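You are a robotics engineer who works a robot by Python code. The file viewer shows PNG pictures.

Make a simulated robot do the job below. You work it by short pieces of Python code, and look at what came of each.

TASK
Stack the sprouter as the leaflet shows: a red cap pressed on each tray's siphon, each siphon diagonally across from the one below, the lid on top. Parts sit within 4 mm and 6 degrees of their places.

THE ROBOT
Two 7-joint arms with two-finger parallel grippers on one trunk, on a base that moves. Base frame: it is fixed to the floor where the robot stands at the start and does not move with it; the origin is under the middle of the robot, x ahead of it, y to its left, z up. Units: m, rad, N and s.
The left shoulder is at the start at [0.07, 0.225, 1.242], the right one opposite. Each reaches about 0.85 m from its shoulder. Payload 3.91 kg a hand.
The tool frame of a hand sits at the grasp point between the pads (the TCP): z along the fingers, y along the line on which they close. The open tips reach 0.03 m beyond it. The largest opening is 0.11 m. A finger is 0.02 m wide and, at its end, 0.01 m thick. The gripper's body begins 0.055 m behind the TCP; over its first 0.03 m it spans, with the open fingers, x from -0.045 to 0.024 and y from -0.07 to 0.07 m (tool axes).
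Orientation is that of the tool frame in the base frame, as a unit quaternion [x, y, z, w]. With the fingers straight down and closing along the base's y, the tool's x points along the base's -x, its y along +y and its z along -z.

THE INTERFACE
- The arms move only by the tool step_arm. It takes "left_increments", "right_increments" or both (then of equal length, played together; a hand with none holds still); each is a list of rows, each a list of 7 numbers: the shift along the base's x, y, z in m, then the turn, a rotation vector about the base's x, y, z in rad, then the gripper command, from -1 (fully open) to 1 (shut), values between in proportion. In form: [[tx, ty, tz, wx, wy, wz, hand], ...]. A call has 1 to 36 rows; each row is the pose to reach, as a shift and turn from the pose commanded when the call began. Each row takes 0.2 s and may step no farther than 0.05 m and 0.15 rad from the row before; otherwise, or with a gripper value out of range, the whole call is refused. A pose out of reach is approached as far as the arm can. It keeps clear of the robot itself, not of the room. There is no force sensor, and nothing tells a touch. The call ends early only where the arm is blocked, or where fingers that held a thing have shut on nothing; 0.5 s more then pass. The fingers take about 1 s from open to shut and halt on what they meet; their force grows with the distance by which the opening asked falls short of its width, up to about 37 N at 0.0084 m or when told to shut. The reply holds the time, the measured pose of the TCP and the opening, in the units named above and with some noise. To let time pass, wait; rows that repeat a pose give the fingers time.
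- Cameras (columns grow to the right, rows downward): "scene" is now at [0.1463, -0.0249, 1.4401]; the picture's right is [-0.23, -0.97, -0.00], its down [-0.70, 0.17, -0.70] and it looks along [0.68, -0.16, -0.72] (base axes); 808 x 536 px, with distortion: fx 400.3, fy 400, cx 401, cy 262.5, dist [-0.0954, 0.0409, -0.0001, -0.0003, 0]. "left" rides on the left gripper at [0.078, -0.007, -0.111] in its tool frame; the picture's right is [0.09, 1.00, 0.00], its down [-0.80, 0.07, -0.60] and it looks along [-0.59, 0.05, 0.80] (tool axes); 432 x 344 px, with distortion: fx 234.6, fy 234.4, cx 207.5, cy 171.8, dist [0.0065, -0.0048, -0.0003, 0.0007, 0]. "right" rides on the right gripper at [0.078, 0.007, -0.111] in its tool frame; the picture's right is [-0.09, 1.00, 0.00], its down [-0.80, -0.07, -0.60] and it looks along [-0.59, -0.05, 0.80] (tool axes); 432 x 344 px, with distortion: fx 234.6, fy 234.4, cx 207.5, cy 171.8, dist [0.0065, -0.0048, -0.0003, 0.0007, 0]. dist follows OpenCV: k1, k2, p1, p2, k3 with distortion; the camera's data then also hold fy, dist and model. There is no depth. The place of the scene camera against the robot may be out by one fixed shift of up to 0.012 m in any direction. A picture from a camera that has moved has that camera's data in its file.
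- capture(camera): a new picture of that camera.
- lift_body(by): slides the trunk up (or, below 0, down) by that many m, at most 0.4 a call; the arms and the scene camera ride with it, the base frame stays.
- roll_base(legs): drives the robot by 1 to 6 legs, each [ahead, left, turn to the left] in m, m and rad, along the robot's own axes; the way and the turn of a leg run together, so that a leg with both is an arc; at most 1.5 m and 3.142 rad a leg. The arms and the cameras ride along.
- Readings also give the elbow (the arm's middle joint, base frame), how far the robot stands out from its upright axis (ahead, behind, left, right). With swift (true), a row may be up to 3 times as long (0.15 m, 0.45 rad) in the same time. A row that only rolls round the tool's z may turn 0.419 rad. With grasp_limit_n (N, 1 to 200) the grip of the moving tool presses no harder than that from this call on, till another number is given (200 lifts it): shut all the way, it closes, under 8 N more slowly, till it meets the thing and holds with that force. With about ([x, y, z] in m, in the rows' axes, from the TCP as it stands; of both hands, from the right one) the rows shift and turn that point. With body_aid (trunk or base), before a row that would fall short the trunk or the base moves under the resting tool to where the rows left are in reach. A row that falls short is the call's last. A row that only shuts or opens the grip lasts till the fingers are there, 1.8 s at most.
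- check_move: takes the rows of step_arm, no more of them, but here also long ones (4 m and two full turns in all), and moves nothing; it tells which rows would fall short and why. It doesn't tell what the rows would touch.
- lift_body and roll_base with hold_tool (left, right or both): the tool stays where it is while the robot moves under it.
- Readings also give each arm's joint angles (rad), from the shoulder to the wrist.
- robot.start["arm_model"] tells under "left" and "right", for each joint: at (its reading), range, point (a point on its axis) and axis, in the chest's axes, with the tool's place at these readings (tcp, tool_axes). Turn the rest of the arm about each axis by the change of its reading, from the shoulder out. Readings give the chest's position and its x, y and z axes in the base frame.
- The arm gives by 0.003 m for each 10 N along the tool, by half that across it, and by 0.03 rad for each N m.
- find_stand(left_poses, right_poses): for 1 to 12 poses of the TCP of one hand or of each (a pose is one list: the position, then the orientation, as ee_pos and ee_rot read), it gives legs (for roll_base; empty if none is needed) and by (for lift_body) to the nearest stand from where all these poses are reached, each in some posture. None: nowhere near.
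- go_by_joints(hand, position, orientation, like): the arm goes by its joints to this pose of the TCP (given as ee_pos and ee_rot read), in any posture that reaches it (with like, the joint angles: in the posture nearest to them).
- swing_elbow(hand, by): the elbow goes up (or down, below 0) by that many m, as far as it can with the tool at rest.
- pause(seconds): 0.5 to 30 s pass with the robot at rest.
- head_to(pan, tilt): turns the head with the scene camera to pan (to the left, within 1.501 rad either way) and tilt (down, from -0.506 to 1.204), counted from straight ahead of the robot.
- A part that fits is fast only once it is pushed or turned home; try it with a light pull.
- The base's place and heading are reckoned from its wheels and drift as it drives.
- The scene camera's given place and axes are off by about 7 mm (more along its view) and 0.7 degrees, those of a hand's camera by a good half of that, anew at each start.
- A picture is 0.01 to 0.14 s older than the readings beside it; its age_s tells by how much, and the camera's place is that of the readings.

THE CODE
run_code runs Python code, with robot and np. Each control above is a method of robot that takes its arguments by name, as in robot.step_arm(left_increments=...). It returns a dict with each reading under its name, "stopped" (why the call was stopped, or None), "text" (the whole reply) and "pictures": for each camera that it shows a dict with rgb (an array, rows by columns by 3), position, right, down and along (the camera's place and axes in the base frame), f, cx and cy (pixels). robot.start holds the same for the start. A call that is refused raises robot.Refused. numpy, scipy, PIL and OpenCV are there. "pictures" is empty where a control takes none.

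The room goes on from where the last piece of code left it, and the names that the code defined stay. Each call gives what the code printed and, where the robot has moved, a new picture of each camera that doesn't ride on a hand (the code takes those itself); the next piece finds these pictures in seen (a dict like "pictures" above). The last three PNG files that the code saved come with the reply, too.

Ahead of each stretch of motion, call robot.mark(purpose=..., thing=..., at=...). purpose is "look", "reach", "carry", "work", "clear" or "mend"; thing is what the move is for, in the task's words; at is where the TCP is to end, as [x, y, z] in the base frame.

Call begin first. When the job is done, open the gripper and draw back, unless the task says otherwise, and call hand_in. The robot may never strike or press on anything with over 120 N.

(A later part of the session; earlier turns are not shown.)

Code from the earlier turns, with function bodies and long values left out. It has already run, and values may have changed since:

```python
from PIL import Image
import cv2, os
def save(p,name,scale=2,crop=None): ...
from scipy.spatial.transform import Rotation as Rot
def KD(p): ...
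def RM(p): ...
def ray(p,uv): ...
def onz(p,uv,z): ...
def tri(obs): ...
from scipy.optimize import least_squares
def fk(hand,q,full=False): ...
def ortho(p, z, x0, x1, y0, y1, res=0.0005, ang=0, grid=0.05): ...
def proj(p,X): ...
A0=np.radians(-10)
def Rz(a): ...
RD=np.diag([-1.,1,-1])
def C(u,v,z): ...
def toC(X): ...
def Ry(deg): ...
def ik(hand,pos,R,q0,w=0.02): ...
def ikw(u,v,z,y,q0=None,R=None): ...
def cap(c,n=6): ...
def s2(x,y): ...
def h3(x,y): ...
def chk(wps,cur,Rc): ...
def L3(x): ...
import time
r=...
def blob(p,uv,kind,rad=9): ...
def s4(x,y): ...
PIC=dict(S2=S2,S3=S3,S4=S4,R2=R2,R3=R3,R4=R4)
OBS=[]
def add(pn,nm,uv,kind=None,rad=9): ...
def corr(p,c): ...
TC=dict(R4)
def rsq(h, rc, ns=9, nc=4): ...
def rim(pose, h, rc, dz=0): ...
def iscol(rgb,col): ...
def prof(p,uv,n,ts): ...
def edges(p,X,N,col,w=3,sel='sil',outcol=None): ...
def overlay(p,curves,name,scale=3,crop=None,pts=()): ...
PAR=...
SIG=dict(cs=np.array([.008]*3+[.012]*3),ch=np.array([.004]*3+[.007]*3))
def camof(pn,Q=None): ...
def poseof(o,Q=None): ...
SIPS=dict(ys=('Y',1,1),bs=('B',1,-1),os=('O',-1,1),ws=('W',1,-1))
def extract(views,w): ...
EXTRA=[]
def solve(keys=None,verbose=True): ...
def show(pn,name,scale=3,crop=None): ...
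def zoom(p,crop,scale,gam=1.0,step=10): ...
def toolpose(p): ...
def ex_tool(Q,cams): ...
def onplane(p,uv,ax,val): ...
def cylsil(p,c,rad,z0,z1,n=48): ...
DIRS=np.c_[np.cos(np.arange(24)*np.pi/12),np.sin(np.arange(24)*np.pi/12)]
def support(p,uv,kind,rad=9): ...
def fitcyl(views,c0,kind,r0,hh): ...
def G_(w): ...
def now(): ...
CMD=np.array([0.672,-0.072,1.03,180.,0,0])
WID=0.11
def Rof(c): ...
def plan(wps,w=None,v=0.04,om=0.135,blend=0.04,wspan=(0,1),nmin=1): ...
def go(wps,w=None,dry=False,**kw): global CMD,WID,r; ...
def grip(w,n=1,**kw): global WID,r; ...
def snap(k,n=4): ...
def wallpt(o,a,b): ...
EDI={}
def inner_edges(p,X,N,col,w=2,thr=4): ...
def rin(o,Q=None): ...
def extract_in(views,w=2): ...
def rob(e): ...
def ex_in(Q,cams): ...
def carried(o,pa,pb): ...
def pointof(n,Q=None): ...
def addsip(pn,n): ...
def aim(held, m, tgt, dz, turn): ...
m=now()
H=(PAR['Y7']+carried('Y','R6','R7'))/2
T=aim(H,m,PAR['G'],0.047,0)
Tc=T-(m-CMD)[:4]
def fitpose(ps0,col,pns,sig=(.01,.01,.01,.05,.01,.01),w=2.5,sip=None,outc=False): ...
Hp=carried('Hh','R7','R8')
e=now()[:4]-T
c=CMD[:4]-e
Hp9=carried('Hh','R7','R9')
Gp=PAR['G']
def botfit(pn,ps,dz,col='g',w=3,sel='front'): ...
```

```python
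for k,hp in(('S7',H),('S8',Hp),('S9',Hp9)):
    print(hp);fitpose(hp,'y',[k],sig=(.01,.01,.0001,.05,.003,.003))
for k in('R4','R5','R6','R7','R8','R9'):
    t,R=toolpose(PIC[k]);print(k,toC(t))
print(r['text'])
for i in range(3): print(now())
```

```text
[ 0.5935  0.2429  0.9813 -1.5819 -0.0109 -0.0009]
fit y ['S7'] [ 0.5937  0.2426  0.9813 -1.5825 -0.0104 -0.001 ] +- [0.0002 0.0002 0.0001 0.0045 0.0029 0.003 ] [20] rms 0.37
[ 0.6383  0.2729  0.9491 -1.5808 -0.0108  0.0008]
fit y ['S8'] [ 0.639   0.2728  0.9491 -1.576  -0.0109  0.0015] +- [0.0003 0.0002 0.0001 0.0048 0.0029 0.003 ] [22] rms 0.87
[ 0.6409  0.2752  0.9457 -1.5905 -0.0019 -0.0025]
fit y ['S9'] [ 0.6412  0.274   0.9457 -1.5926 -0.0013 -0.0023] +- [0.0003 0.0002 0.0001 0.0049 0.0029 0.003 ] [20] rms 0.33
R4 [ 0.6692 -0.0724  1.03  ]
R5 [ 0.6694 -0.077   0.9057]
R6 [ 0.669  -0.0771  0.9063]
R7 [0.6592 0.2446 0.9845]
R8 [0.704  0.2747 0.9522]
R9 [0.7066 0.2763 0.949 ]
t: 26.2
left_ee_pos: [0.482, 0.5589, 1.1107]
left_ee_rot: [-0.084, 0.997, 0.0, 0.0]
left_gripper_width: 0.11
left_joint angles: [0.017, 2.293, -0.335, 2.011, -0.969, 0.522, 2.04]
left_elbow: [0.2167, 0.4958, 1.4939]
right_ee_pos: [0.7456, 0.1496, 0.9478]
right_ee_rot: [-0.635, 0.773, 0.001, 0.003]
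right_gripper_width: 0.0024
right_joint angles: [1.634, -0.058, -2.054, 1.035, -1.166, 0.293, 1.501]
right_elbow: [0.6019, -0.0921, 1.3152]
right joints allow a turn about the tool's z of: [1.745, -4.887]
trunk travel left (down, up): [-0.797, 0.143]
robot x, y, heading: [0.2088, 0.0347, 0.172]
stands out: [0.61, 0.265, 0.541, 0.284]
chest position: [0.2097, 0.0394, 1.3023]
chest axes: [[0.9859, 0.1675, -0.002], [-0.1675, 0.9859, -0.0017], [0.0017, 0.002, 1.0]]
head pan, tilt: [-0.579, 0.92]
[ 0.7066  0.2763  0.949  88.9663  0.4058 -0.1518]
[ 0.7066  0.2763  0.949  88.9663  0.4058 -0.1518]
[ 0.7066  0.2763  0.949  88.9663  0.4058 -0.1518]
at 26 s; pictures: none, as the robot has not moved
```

```python
def reg(pn):
    PAR.setdefault('d'+pn,np.zeros(6));SIG['d'+pn]=np.array([.0007]*3+[.003]*3) if pn[0]=='R' else np.array([.0001]*3+[.0003]*3)
for k in list(PAR):
    if k[0]=='d': reg(k[1:])
for k in('S8','S9'): reg(k)
PAR['Y8']=Hp.copy();PAR['Y9']=Hp9.copy()
extract([('S8','Y8'),('S9','Y9')],2)
extract_in([('S2','G'),('S3','G'),('S4','G'),('S5','G'),('S7','Y7'),('S8','Y8'),('S9','Y9'),('S2','Y'),('S4','Y'),('S2','B'),('S4','B')],2)
PAR['wallS']=np.array([0.0027])
def ex_in(Q,cams):
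    out=[]
    for (pn,o),E in EDI.items():
        X=rim(poseof(o,Q),*(Q['shape']-Q['wall' if pn[0]=='R' else 'wallS'][0]))[0]
        out.append(rob(np.sum((proj(cams[pn],X[E[:,0].astype(int)])-E[:,1:3])*E[:,3:5],1)/0.4))
    return np.concatenate(out)
PAR['hoff']=np.zeros(6);SIG['hoff']=np.array([.0008]*3+[.005,.008,.008])
PRED={k:carried('Y','R6','R'+k[1]) for k in('Y7','Y8','Y9')}
def ex_held(Q,cams): return np.concatenate([(Q[k]-v-Q['hoff'])/np.array([.0007]*3+[.004]*3) for k,v in PRED.items()])
EXTRA[:]=[ex_tool,ex_in,ex_held]
t0=time.time();solve(verbose=False);print(time.time()-t0)
for k in PAR: print(k,PAR[k])
```

```text
3.898716688156128
cs [-0.0082 -0.0062 -0.0064  0.0016  0.0134  0.0076]
ch [ 0.0001 -0.0016  0.0022  0.0006  0.0019 -0.0063]
shape [0.0671 0.0209]
zr [0.902]
Y [ 0.6718 -0.1428  0.0098]
B [ 0.6716 -0.2853  0.01  ]
O [ 0.821  -0.2756  0.0035]
W [ 0.8293 -0.4345  0.0146]
G [ 0.6385  0.2734  0.9023 -0.0135]
sip [ 0.0381 -0.0265]
c1 [ 0.7058 -0.401   0.871 ]
kn [ 0.8263 -0.1338  0.8903]
dS2 [ 0.      0.      0.     -0.0002  0.     -0.    ]
dS3 [-0.     -0.      0.      0.0001 -0.      0.    ]
dS4 [ 0.     -0.      0.      0.0001 -0.      0.    ]
dR2 [-0.0001 -0.0003 -0.0001  0.0004  0.0001 -0.0003]
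dR3 [-0.     -0.0004 -0.0007  0.0012 -0.002   0.0001]
dR4 [-0.0001 -0.0002 -0.0001  0.0009  0.0014 -0.0011]
scr [ 0.0218  0.0254  0.0462 -0.0688]
pad [0.0095 0.0551 0.0235]
dS5 [ 0.     -0.     -0.      0.0001  0.0001 -0.    ]
dR5 [ 0.0005 -0.0006  0.0005  0.001  -0.001  -0.0012]
wall [0.0032]
dS7 [-0.  0.  0. -0. -0.  0.]
dR7 [ 0.0006 -0.0006 -0.0004 -0.0001  0.0016  0.0021]
Y7 [ 0.5927  0.2425  0.9813 -1.5815 -0.0092 -0.0004]
dS8 [ 0.  0. -0. -0.  0. -0.]
dS9 [-0.     -0.     -0.      0.     -0.0001  0.    ]
Y8 [ 0.6382  0.2726  0.9491 -1.5808 -0.0098  0.0019]
Y9 [ 0.6406  0.274   0.9453 -1.5907 -0.0002  0.0004]
wallS [0.0031]
hoff [-0.0004 -0.0007  0.      0.0016 -0.0028  0.0013]
at 26 s; pictures: none, as the robot has not moved
```

```python
robot.mark(purpose="carry",thing="the yellow tray",at=L3(C(0.706,0.276,0.942)))
def sfit(k,ps,col,zs=0.0007):
    ps=np.r_[ps,0,0][:6].copy();p0=ps.copy();p=camof(k);sig=np.array([.01,.01,zs,.05,.006,.006])
    for ww in (3,1.5):
        ob=[(0,edges(p,*rim(ps,*PAR['shape']),col,ww)),(PAR['wallS'][0],inner_edges(p,*rim(ps,*(PAR['shape']-PAR['wallS'][0])),col,min(ww,2)))]
        def f(x):
            return np.concatenate([(x-p0)/sig]+[rob(np.sum((proj(p,rim(x,*(PAR['shape']-t))[0][E[:,0].astype(int)])-E[:,1:3])*E[:,3:5],1)/0.3) for t,E in ob])
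        s=least_squares(f,ps,x_scale=1e-3);ps=s.x
    print('sfit',col,k,ps,[len(o[1]) for o in ob],'rms %.2f'%np.std(s.fun[6:]))
    return ps
go([(0.7070,0.2761,0.9495,89.1),(0.7060,0.2760,0.9505,89.2)],v=0.006,blend=0.001)
snap(10)
h=sfit('S10',[0.6385,0.2734,0.947,-1.584,-0.008,0],'y');print((h[:3]-PAR['G'][:3])*1000,np.degrees(h[3]+np.pi/2-PAR['G'][3]))
```

```text
rows 4 stopped None cmd [ 0.706   0.276   0.9505 89.2     0.      0.    ] 
  err [-0.0023  0.0011  0.0004 -0.1139 -0.1264 -0.1193] read [0.0008 0.0004 0.001 ] w 0.0024 q [1.641, -0.056, -2.049, 1.049, -1.178, 0.29, 1.51]
sfit y S10 [ 0.6383  0.2741  0.9471 -1.5897 -0.0097 -0.0014] [21, 25] rms 0.64
[-0.2439  0.733  44.8426] -0.31016816084943427
at 27 s; pictures: scene
```

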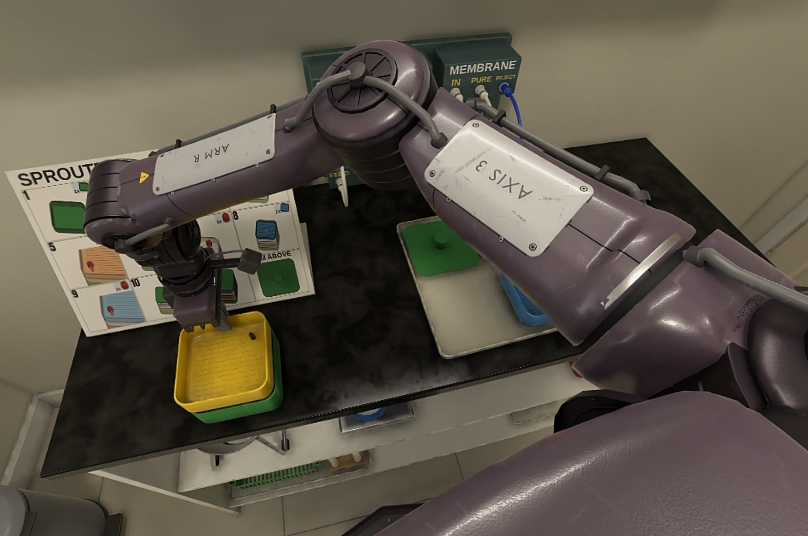

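```python
go([(0.7060,0.2754,0.9495,89.35),(0.7060,0.2754,0.9445,89.35)],v=0.004,blend=0.0005)
snap(11)
h=sfit('S11',[0.6385,0.2734,now()[2]-0.0032,-1.584,-0.008,0],'y');print((h[:3]-PAR['G'][:3])*1000,np.degrees(h[3]+np.pi/2-PAR['G'][3]))
save(PIC['S11'],'b.png',7,(160,290,310,440));print(PIC['S11']['position'],PIC['S10']['position'])
```

```text
rows 4 stopped None cmd [ 0.706   0.2754  0.9445 89.35    0.      0.    ] 
  err [-0.0012 -0.0009  0.0005  0.1868 -0.2173 -0.1352] read [0.001  0.0006 0.0024] w 0.0024 q [1.63, -0.059, -2.054, 1.044, -1.169, 0.286, 1.499]
sfit y S11 [ 0.6386  0.2731  0.9415 -1.5801 -0.0114  0.0005] [21, 25] rms 0.69
[ 0.0292 -0.3006 39.1856] 0.24096093379766714
[0.3416 0.0139 1.4889] [0.3416 0.014  1.4888]
at 28 s; pictures: scene, b.png
```

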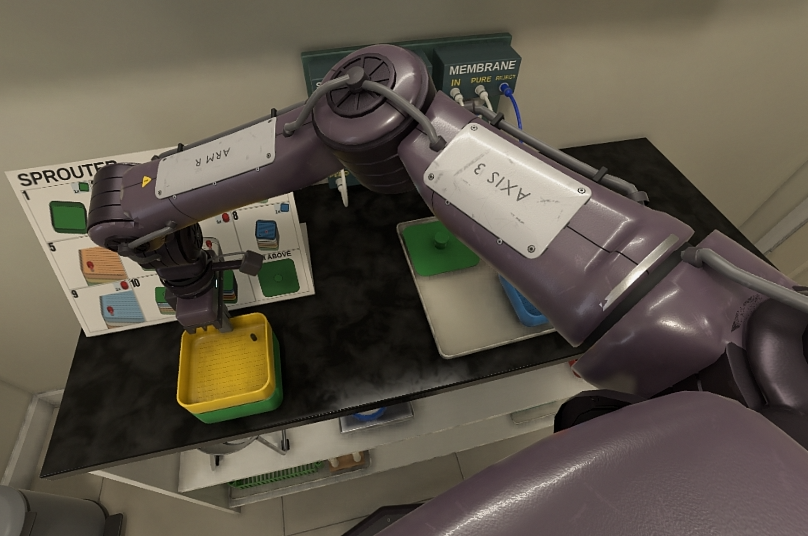

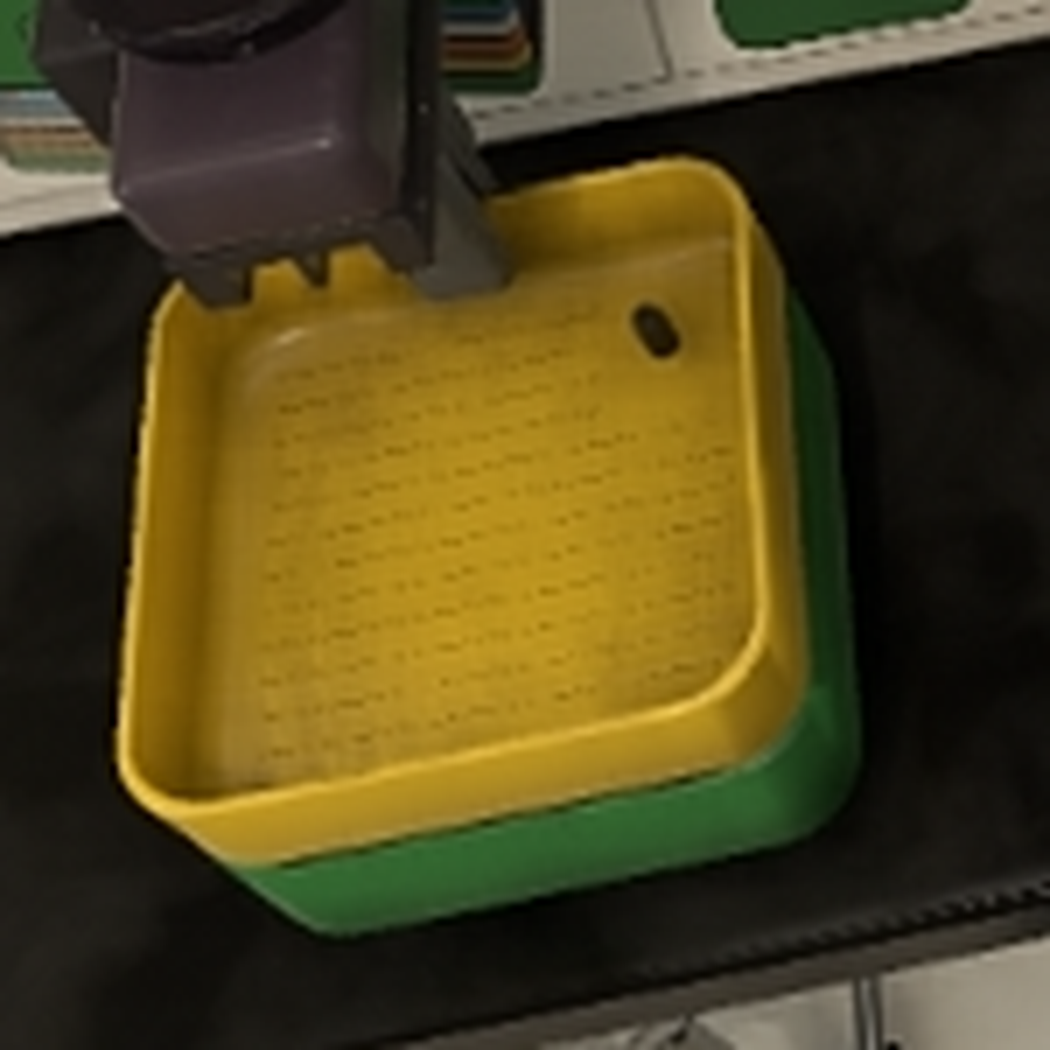

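```python
def head(): return toC(robot.capture(camera='scene')['pictures']['scene']['position'])
h0=head()
go([(0.7060,0.2755,0.9385,89.3)],v=0.005)
print('head',(head()-h0)*1000)
snap(12)
h=sfit('S12',[0.6385,0.2734,now()[2]-0.0032,-1.584,-0.004,0],'y');print((h[:3]-PAR['G'][:3])*1000,np.degrees(h[3]+np.pi/2-PAR['G'][3]))
save(PIC['S12'],'b.png',7,(160,290,310,440))
CAPS={}
for nm,uv in(('c1',s4(1021,466)),('c2',s4(1209,472)),('c3',s4(1267,567)),('c4',s4(1177,667))):
    c=toC(onz(camof('S4'),uv,0.871)[0]);out=[]
    for pn in('S2','S3','S4','S5'):
        s_=support(PIC[pn],proj(camof(pn),C(*c))[0],'red',14);u=np.linalg.lstsq(DIRS,s_-s_.mean(),rcond=None)[0]
        out.append(toC(onz(camof(pn),u,0.871)[0]))
    CAPS[nm]=np.mean(out,0);print(nm,CAPS[nm],np.std(out,0))
print('beans',toC(onz(camof('S4'),[s4(1160,443),s4(1106,618)],0.864)))
print(fitcyl(['S2','S4','R2','R3'],PAR['c1'],'red',.008,.011))
```

```text
rows 3 stopped None cmd [ 0.706   0.2755  0.9385 89.3     0.      0.    ] 
  err [-0.0017 -0.0015  0.0048  0.1699  0.1357 -0.0437] read [-0.0002 -0.0003  0.0068] w 0.0024 q [1.623, -0.059, -2.054, 1.035, -1.164, 0.286, 1.494]
head [-2.3231 -1.222   0.5   ]
sfit y S12 [ 0.6384  0.2732  0.9403 -1.5812 -0.0048 -0.0001] [21, 25] rms 0.63
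[-0.1639 -0.2052 38.0256] 0.17671689890025577
c1 [ 0.7058 -0.4007  0.871 ] [0.0001 0.0002 0.    ]
c2 [ 0.6836 -0.4753  0.871 ] [0.     0.0001 0.    ]
c3 [ 0.6365 -0.4719  0.871 ] [0.0001 0.0001 0.    ]
c4 [ 0.6051 -0.4097  0.871 ] [0.0001 0.0001 0.    ]
beans [[ 0.7064 -0.4702  0.864 ]
 [ 0.6357 -0.4008  0.864 ]]
(array([ 0.7057, -0.4003,  0.0075,  0.8602,  0.8815]), np.float64(0.2499847489786946))
at 29 s; pictures: scene, b.png
```

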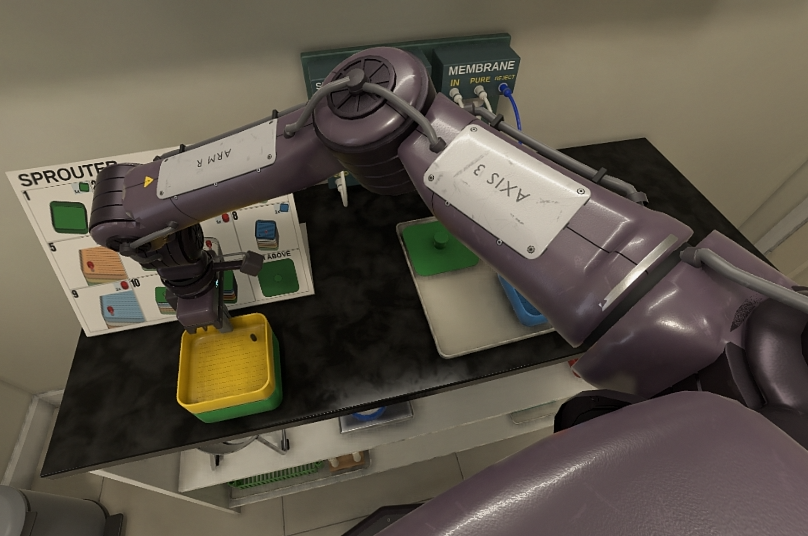

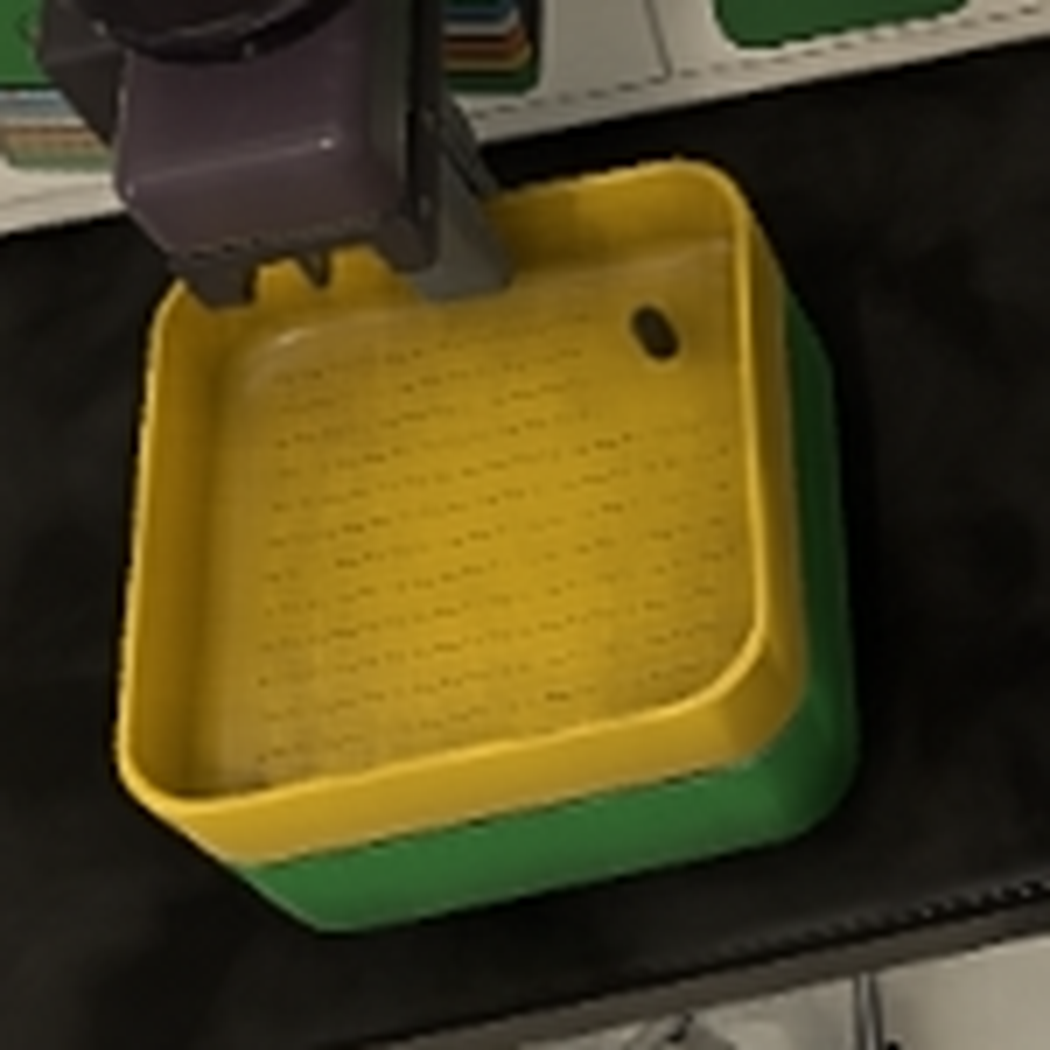

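```python
OFF=np.array([-0.002,-0.0003,0.0007])
def release(up,w):
    global CMD,WID,r
    rows=[[0,0,up,0,0,0,G_(w)]]*3
    r=robot.step_arm(right_increments=rows);CMD[2]+=up;WID=w
    print('release',r['stopped'],r['right_gripper_width'])
robot.mark(purpose="clear",thing="the yellow tray",at=L3(C(CMD[0],CMD[1],CMD[2]+0.005)))
release(0.005,0.03)
assert r['right_gripper_width']>0.015
c=CAPS['c1']-OFF;ZC=0.869+0.0235-OFF[2]
robot.mark(purpose="reach",thing="a red cap",at=L3(C(c[0],c[1],ZC)))
go([(CMD[0],CMD[1],1.005,CMD[3]),(c[0],c[1],0.975,90),(c[0],c[1],ZC,90)],w=0.032,v=0.045,blend=0.035)
snap(13);save(PIC['R13'],'a.png',3);save(PIC['S13'],'b.png',7,(160,290,310,440))
TY=sfit('S13',h,'y');print((TY[:3]-PAR['G'][:3])*1000)
botfit('S13',PAR['G'],-0.0437);botfit('S5',PAR['G'],-0.0437)
```

```text
release None 0.03
rows 20 stopped None cmd [ 0.7078 -0.4004  0.8918 90.      0.      0.    ] 
  err [-0.001   0.001   0.      0.0758  0.0264  0.2373] read [-0.0001  0.0019  0.001 ] w 0.03 q [1.663, 1.588, -2.171, 1.365, -1.073, 0.098, 0.143]
sfit y S13 [ 0.6387  0.2732  0.9407 -1.5818 -0.0031  0.0014] [27, 25] rms 0.39
[ 0.1409 -0.2081 38.3914]
S13 -0.0437 25:0.2 26:-0.2 27:-0.0 28:-0.2 29:0.2 30:-0.2 31:-0.0 32:-0.2 33:-0.0 34:-0.2 35:-0.3 36:-0.2 37:0.0 38:0.0 39:0.0 40:0.2 41:-0.2 42:0.0 43:-0.2 44:0.0 45:0.0 46:-0.3 47:0.0
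S5 -0.0437 25:0.3 26:-0.2 27:-0.0 28:-0.2 29:0.2 30:-0.2 31:-0.0 32:-0.2 33:-0.0 34:-0.2 35:-0.2 36:-0.0 37:0.2 38:0.0 39:0.2 40:-0.2 41:0.2 42:-0.2 43:0.0 44:0.2 45:-0.2 46:0.2 47:0.2
at 35 s; pictures: scene, a.png, b.png
```

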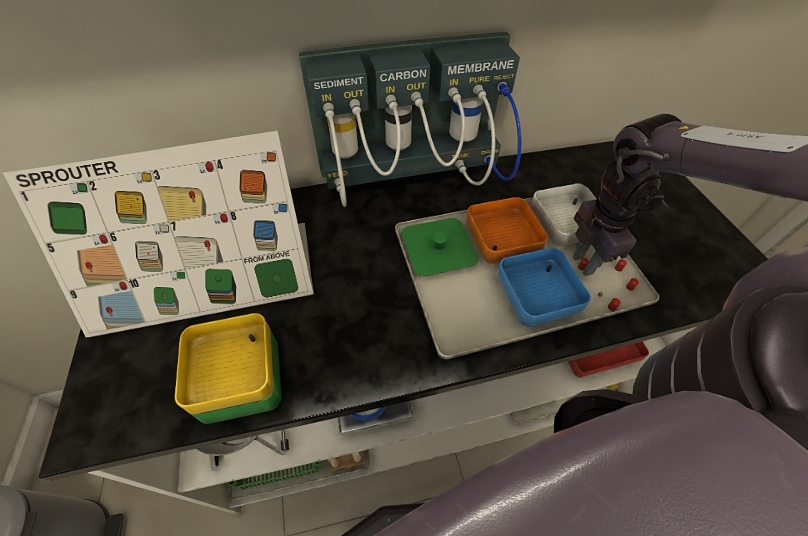

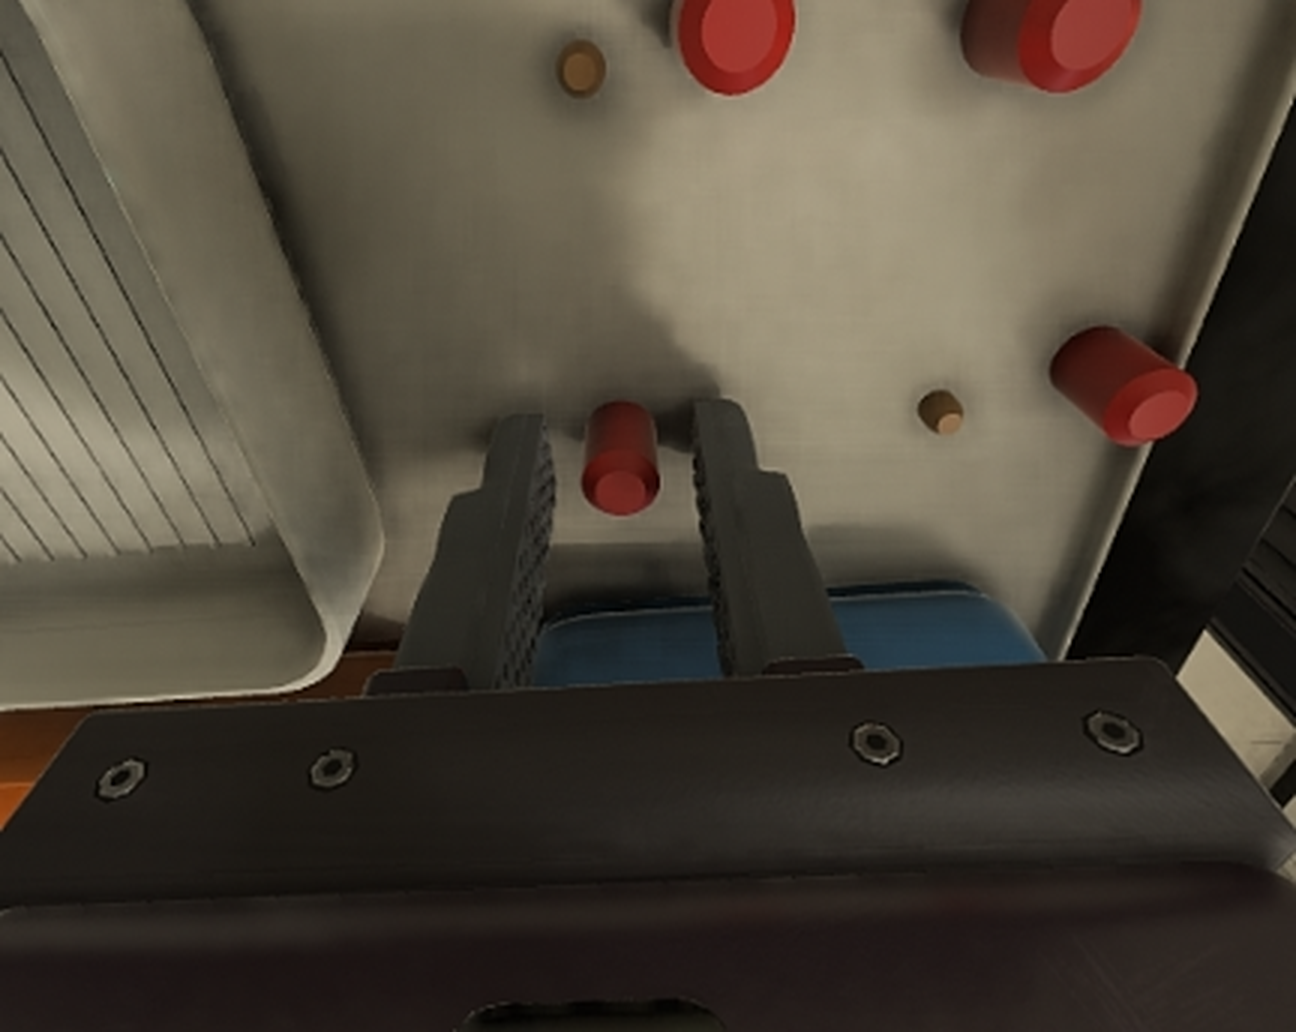

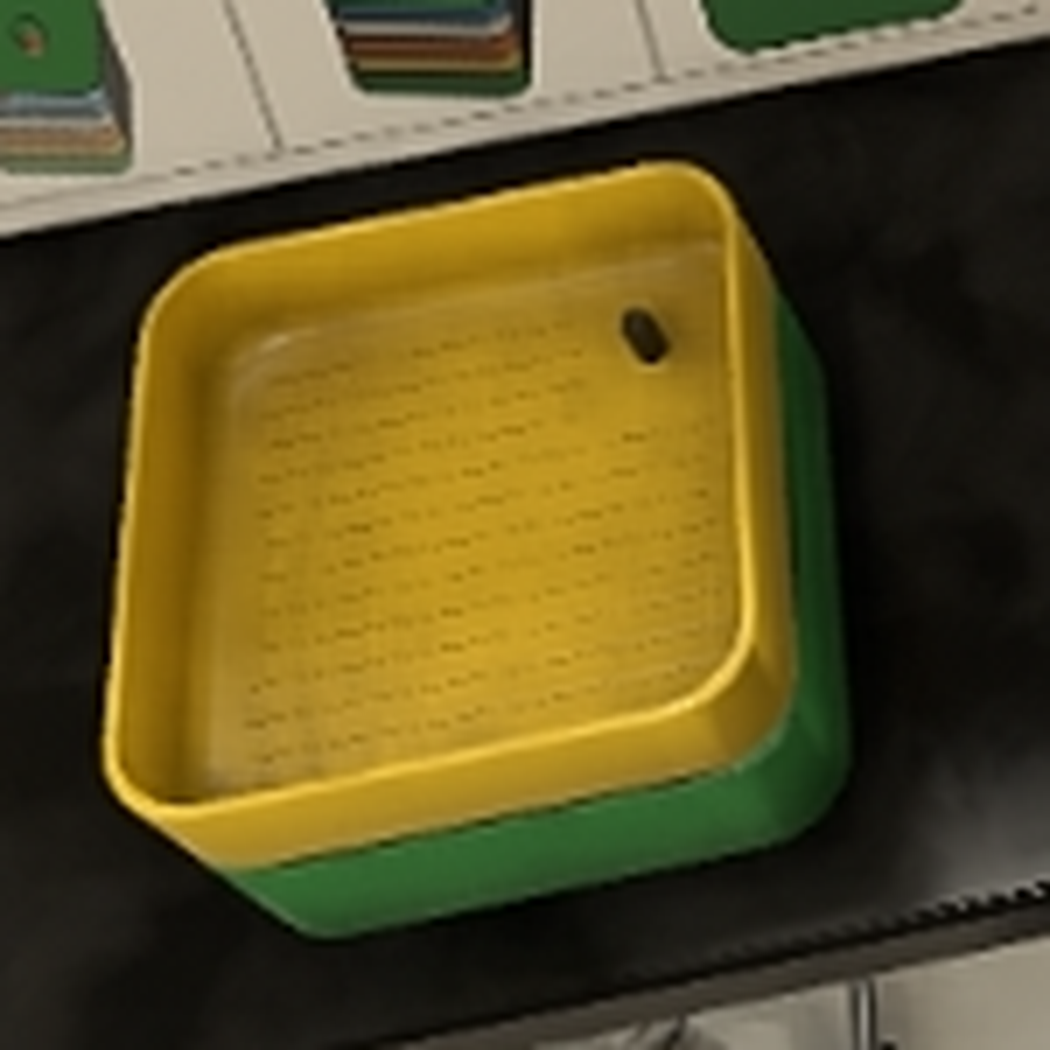

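```python
tc=corr(TC,PAR['ch'])
ANG=np.arange(48)*2*np.pi/48
def revolve(prof_,c,R=np.eye(3)):
    return np.vstack([np.c_[r_*np.cos(ANG),r_*np.sin(ANG),np.full(48,z)] for r_,z in prof_])@R.T+c
reg('R13')
ob=[(pn,nm,support(PIC[pn],proj(camof(pn),C(*CAPS[nm]))[0],'red',14 if pn[0]=='S' else 34)) for pn,nm in[('R13','c1'),('R13','c4'),('R2','c1'),('R3','c1'),('S2','c1'),('S4','c1'),('S2','c4'),('S4','c4')]]
def f(x):
    pr=[(x[0],0),(x[0],x[1]-0.0025),(x[0]-0.0025,x[1])];cs=dict(c1=C(x[3],x[4],x[2]),c4=C(x[5],x[6],x[2]))
    return np.concatenate([(proj(corr(camof(pn),x[7:13]*(pn=='R13')),revolve(pr,cs[nm]))@DIRS.T).max(0)-s_ for pn,nm,s_ in ob]+[x[7:13]/SIG['dR13']*0.6])
s=least_squares(f,np.r_[.0075,.022,.86,CAPS['c1'][:2],CAPS['c4'][:2],np.zeros(6)],x_scale=1e-3,loss='soft_l1',f_scale=.3);print(s.x,np.std(s.fun))
CR,CHT=s.x[:2];CPROF=[(CR,0),(CR,-CHT+0.0025),(CR-0.0025,-CHT)]
def capintool(pn,z0,zs=0.0005):
    s_=support(PIC[pn],proj(tc,[0,0,z0-0.011])[0],'red',34)
    f=lambda x:np.r_[(proj(tc,revolve(CPROF,x[:3]))@DIRS.T).max(0)-s_,(x[2]-z0)/zs]
    s=least_squares(f,[0,0,z0],x_scale=1e-3,loss='soft_l1',f_scale=.5);print('cap in tool',s.x*1000,np.std(s.fun).round(2));return s.x
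capintool('R13',0.0325)
robot.mark(purpose="reach",thing="a red cap",at=L3(C(*CMD[:3])))
grip(0.0)
snap(14);ct=capintool('R14',0.0325)
PAR['TY']=TY;SIPS['ty']=('TY',1,1);sp=toC(pointof('ty'));print('siphon mid',sp)
ztop=sp[2]+0.007
robot.mark(purpose="carry",thing="the red cap for the yellow tray",at=L3(C(sp[0],sp[1],ztop+0.0325)))
t=np.array([sp[0]+ct[1],sp[1]+ct[0],ztop+0.022+ct[2]])-OFF
go([(CMD[0],CMD[1],0.975,90),(t[0],t[1],1.015,90),(t[0],t[1],t[2],90)],v=0.045,blend=0.035)
snap(15);ct=capintool('R15',0.0325);save(PIC['R15'],'a.png',3);save(PIC['S15'],'b.png',7,(170,260,320,410))
```

```text
[ 0.0076  0.0242  0.86    0.7057 -0.4003  0.6053 -0.4095  0.001  -0.0015 -0.0001  0.0014  0.0021 -0.0048] 0.32744006468495135
cap in tool [-1.4108 -0.3767 32.4479] 0.37
grip None 0.015 err [-0.0008  0.0009 -0.0001  0.0541  0.0533  0.309 ]
cap in tool [-1.6087 -0.3339 32.4659] 0.42
siphon mid [0.6763 0.2346 0.9142]
rows 19 stopped None cmd [ 0.678   0.2333  0.975  90.      0.      0.    ] 
  err [-0.0008 -0.0011  0.0005 -0.0375 -0.0695  0.2023] read [ 0.0011 -0.0008  0.0002] w 0.015 q [1.73, 0.131, -2.011, 1.395, -1.182, 0.229, 1.614]
cap in tool [-1.2883 -0.1584 32.445 ] 0.48
at 41 s; pictures: scene, a.png, b.png
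```

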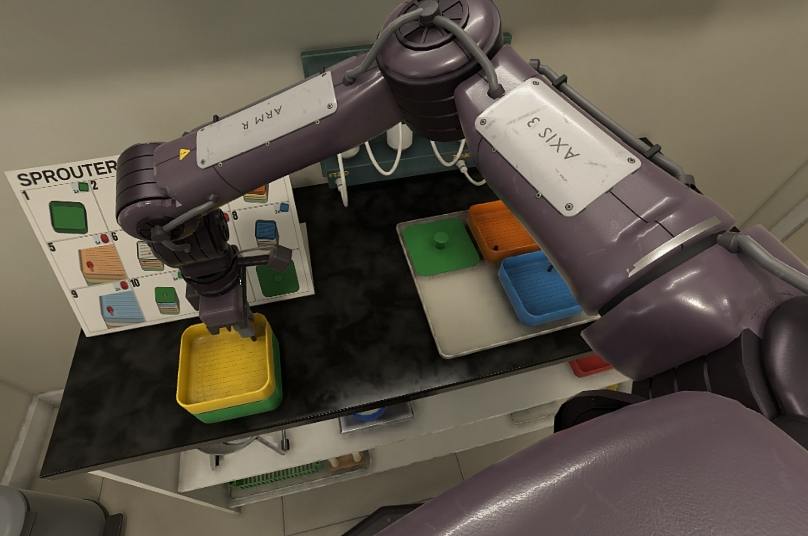

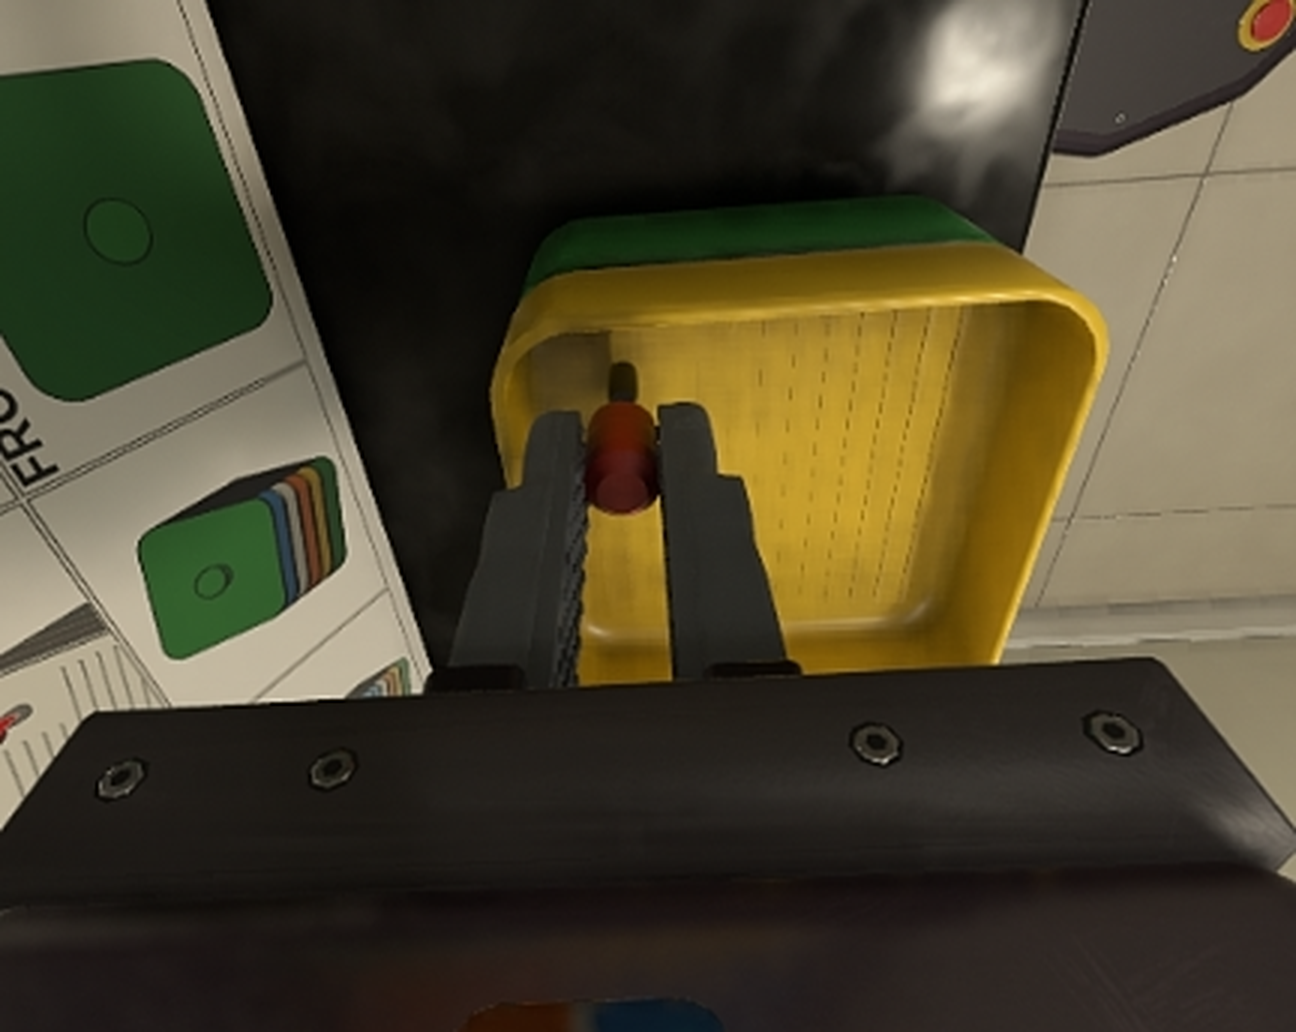

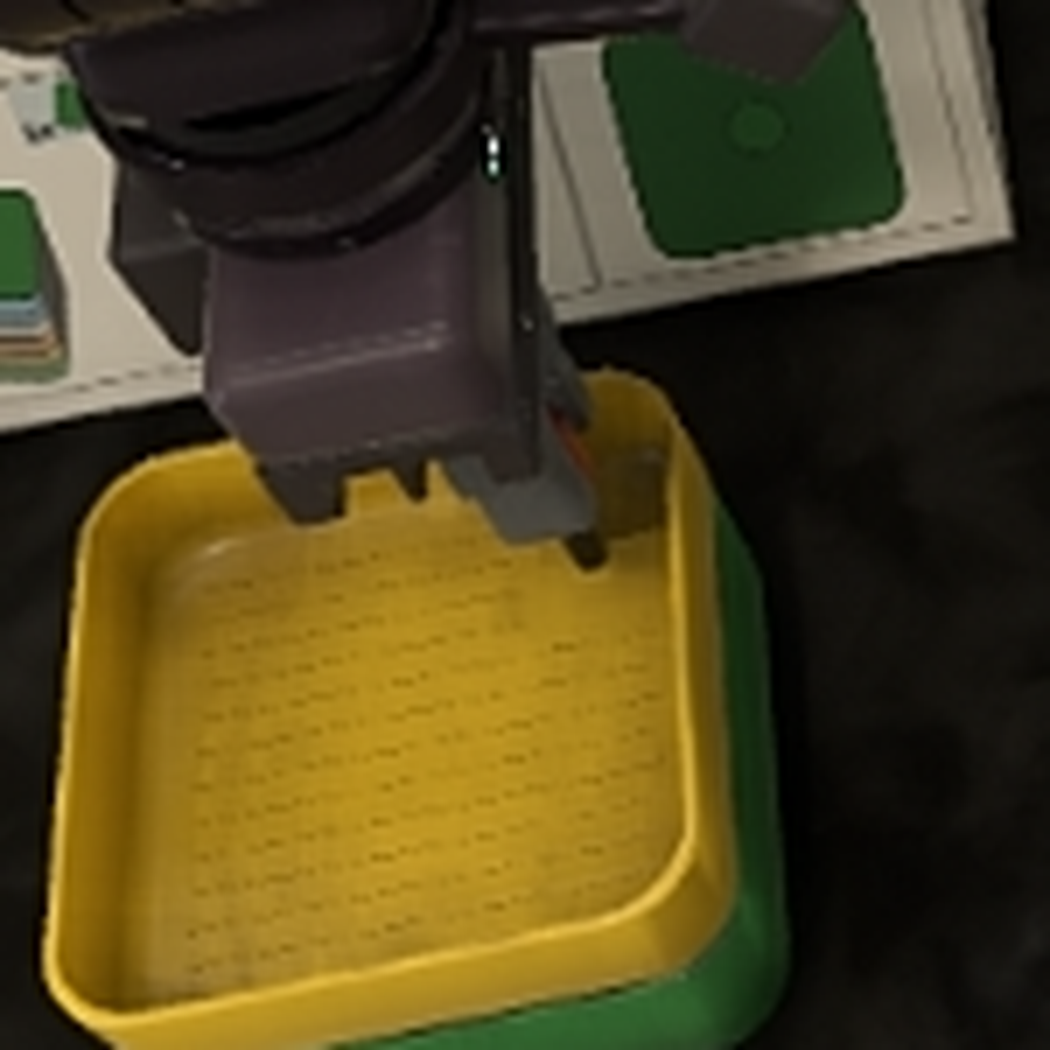

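```python
def locate(pn,ps,col,w=3):
    reg(pn);PAR['d'+pn]=np.zeros(6);sig=np.array([.0012]*3+[.003]*3)
    for ww in (w,1.5):
        p=camof(pn)
        A_,B_=rim(ps,*PAR['shape']),rim(ps,*(PAR['shape']-PAR['wall'][0]))
        ob=[(A_[0],edges(p,*A_,col,ww)),(B_[0],inner_edges(p,*B_,col,min(ww,2.5)))]
        def f(x):
            q=corr(PIC[pn],PAR['ch']+x)
            return np.concatenate([x/sig]+[rob(np.sum((proj(q,X[E[:,0].astype(int)])-E[:,1:3])*E[:,3:5],1)/0.3) for X,E in ob])
        s=least_squares(f,PAR['d'+pn],x_scale=1e-3);PAR['d'+pn]=s.x
    q=camof(pn);Rt=RM(q).T@RM(tc);t=q['position']-Rt@tc['position']
    M=Rz(-A0)@Rt@RD.T;yaw=np.arctan2(M[1,0]-M[0,1],M[0,0]+M[1,1]);tilt=Rot.from_matrix(M@Rz(-yaw)).as_rotvec()
    print('locate',pn,[len(o[1]) for o in ob],'rms %.2f'%np.std(s.fun[6:]),'tool',toC(t),'-cmd',(toC(t)-CMD[:3])*1000,np.degrees([yaw,*tilt[:2]]))
    return t,Rt
t,Rt=locate('R15',TY,'y')
cb=toC(t+Rt@ct);print('cap bottom - siphon mid',(cb-sp)*1000)
def sipover(pn,sp,name):
    p=camof(pn);crop=(180,105,235,180);im=zoom(p,crop,14,.7)
    for pts in(proj(p,revolve([(.0035,-.007),(.0035,.007)],C(*sp))),proj(tc,revolve(CPROF,ct))):
        hull=cv2.convexHull(pts.astype(np.float32))[:,0]
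        cv2.polylines(im,[np.round(((hull+.5-crop[:2])*14-.5)*16).astype(np.int32)],True,(0,255,255),1,cv2.LINE_AA,4)
    Image.fromarray(im).save(name)
sipover('R15',sp,'a.png')
```

```text
locate R15 [15, 12] rms 0.92 tool [0.6763 0.2314 0.9742] -cmd [-1.6669 -1.9495 -0.7145] [89.9577 -0.0232  0.3147]
cap bottom - siphon mid [-0.0196 -1.9832 27.6055]
at 41 s; pictures: a.png
```

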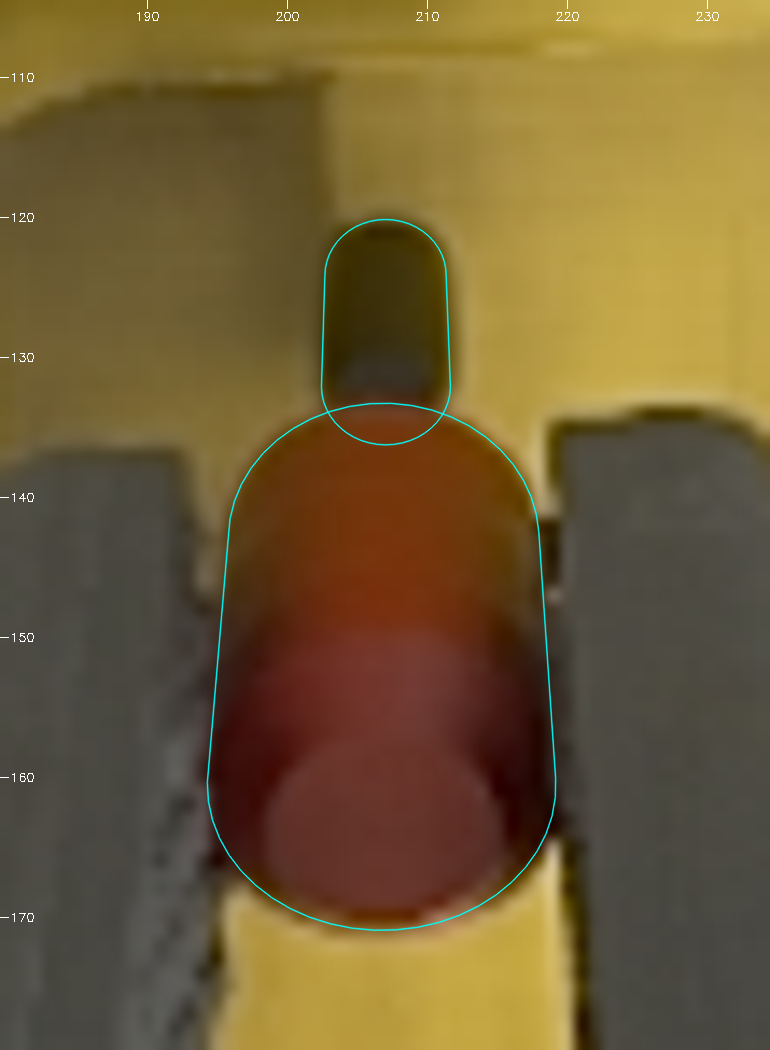

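```python
go([(CMD[0],CMD[1]+0.0015,CMD[2]-0.0180,90)],v=0.015)
snap(16);t,Rt=locate('R16',TY,'y')
cb=toC(t+Rt@ct);print('cap bottom - siphon mid',(cb-sp)*1000);sipover('R16',sp,'a.png');h0=head()
```

```text
rows 3 stopped None cmd [ 0.678   0.2348  0.957  90.      0.      0.    ] 
  err [-0.0011 -0.001  -0.0001 -0.0355 -0.1718  0.3215] read [ 0.0021 -0.0017 -0.0008] w 0.015 q [1.693, 0.115, -2.026, 1.363, -1.159, 0.208, 1.606]
locate R16 [12, 11] rms 0.71 tool [0.6768 0.2332 0.9559] -cmd [-1.1543 -1.5756 -1.0082] [89.9593 -0.1427  0.3658]
cap bottom - siphon mid [ 0.464  -0.1769  9.3092]
at 42 s; pictures: scene, a.png
```

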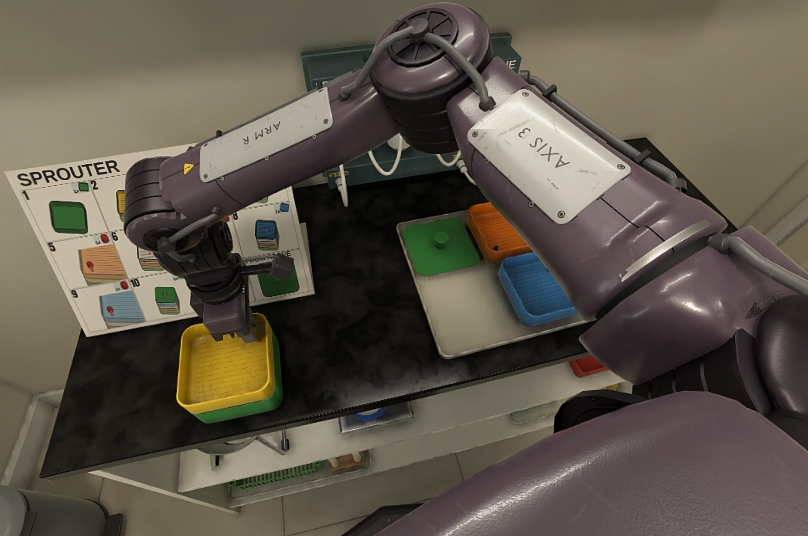

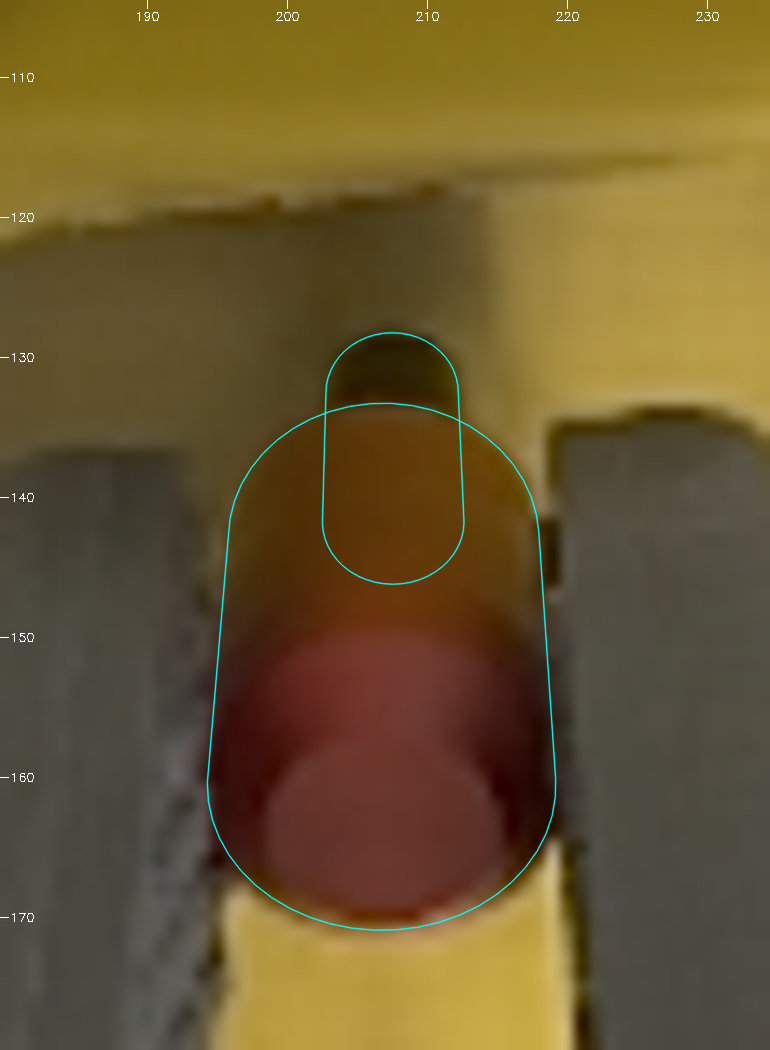

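```python
robot.mark(purpose="work",thing="press the red cap on the yellow tray's siphon",at=L3(C(CMD[0],CMD[1],0.940)))
go([(CMD[0]-0.0004,CMD[1]+0.0001,CMD[2]-0.001,90),(CMD[0]-0.0004,CMD[1]+0.0001,CMD[2]-0.008,90)],v=0.006,blend=0.0005)
snap(17);t,Rt=locate('R17',TY,'y');cb=toC(t+Rt@ct);print('cap bottom - siphon mid',(cb-sp)*1000,'head',(head()-h0)*1000)
if cb[2]-sp[2]<0.004:
    go([(CMD[0],CMD[1],CMD[2]-0.011,90)],v=0.006)
    snap(18);t,Rt=locate('R18',TY,'y');cb=toC(t+Rt@ct);print('cap bottom - siphon mid',(cb-sp)*1000,'head',(head()-h0)*1000)
    sipover('R18',sp,'a.png');save(PIC['R18'],'b.png',3)
else: sipover('R17',sp,'a.png')
```

```text
rows 4 stopped None cmd [ 0.6776  0.2349  0.949  90.      0.      0.    ] 
  err [-0.0005 -0.001  -0.0009 -0.0251 -0.1265  0.2537] read [-0.0003  0.0001  0.0006] w 0.015 q [1.677, 0.11, -2.032, 1.354, -1.15, 0.197, 1.604]
locate R17 [12, 12] rms 0.51 tool [0.6756 0.2337 0.9484] -cmd [-1.9213 -1.1784 -0.5619] [89.9993 -0.0578  0.368 ]
cap bottom - siphon mid [-0.7051  0.3684  1.7573] head [-0.0985 -0.0174  0.    ]
rows 4 stopped None cmd [ 0.6776  0.2349  0.938  90.      0.      0.    ] 
  err [-0.0005 -0.0007  0.0018 -0.0403  0.0006  0.2985] read [-0.     -0.0008  0.0022] w 0.015 q [1.658, 0.106, -2.04, 1.34, -1.138, 0.187, 1.597]
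locate R18 [10, 12] rms 0.51 tool [0.6762 0.2337 0.9389] -cmd [-1.3195 -1.2659  0.9741] [90.076   0.0061  0.2921]
cap bottom - siphon mid [-0.0621  0.3173 -7.7053] head [-0.4113  0.029   0.1   ]
at 44 s; pictures: scene, a.png, b.png
```

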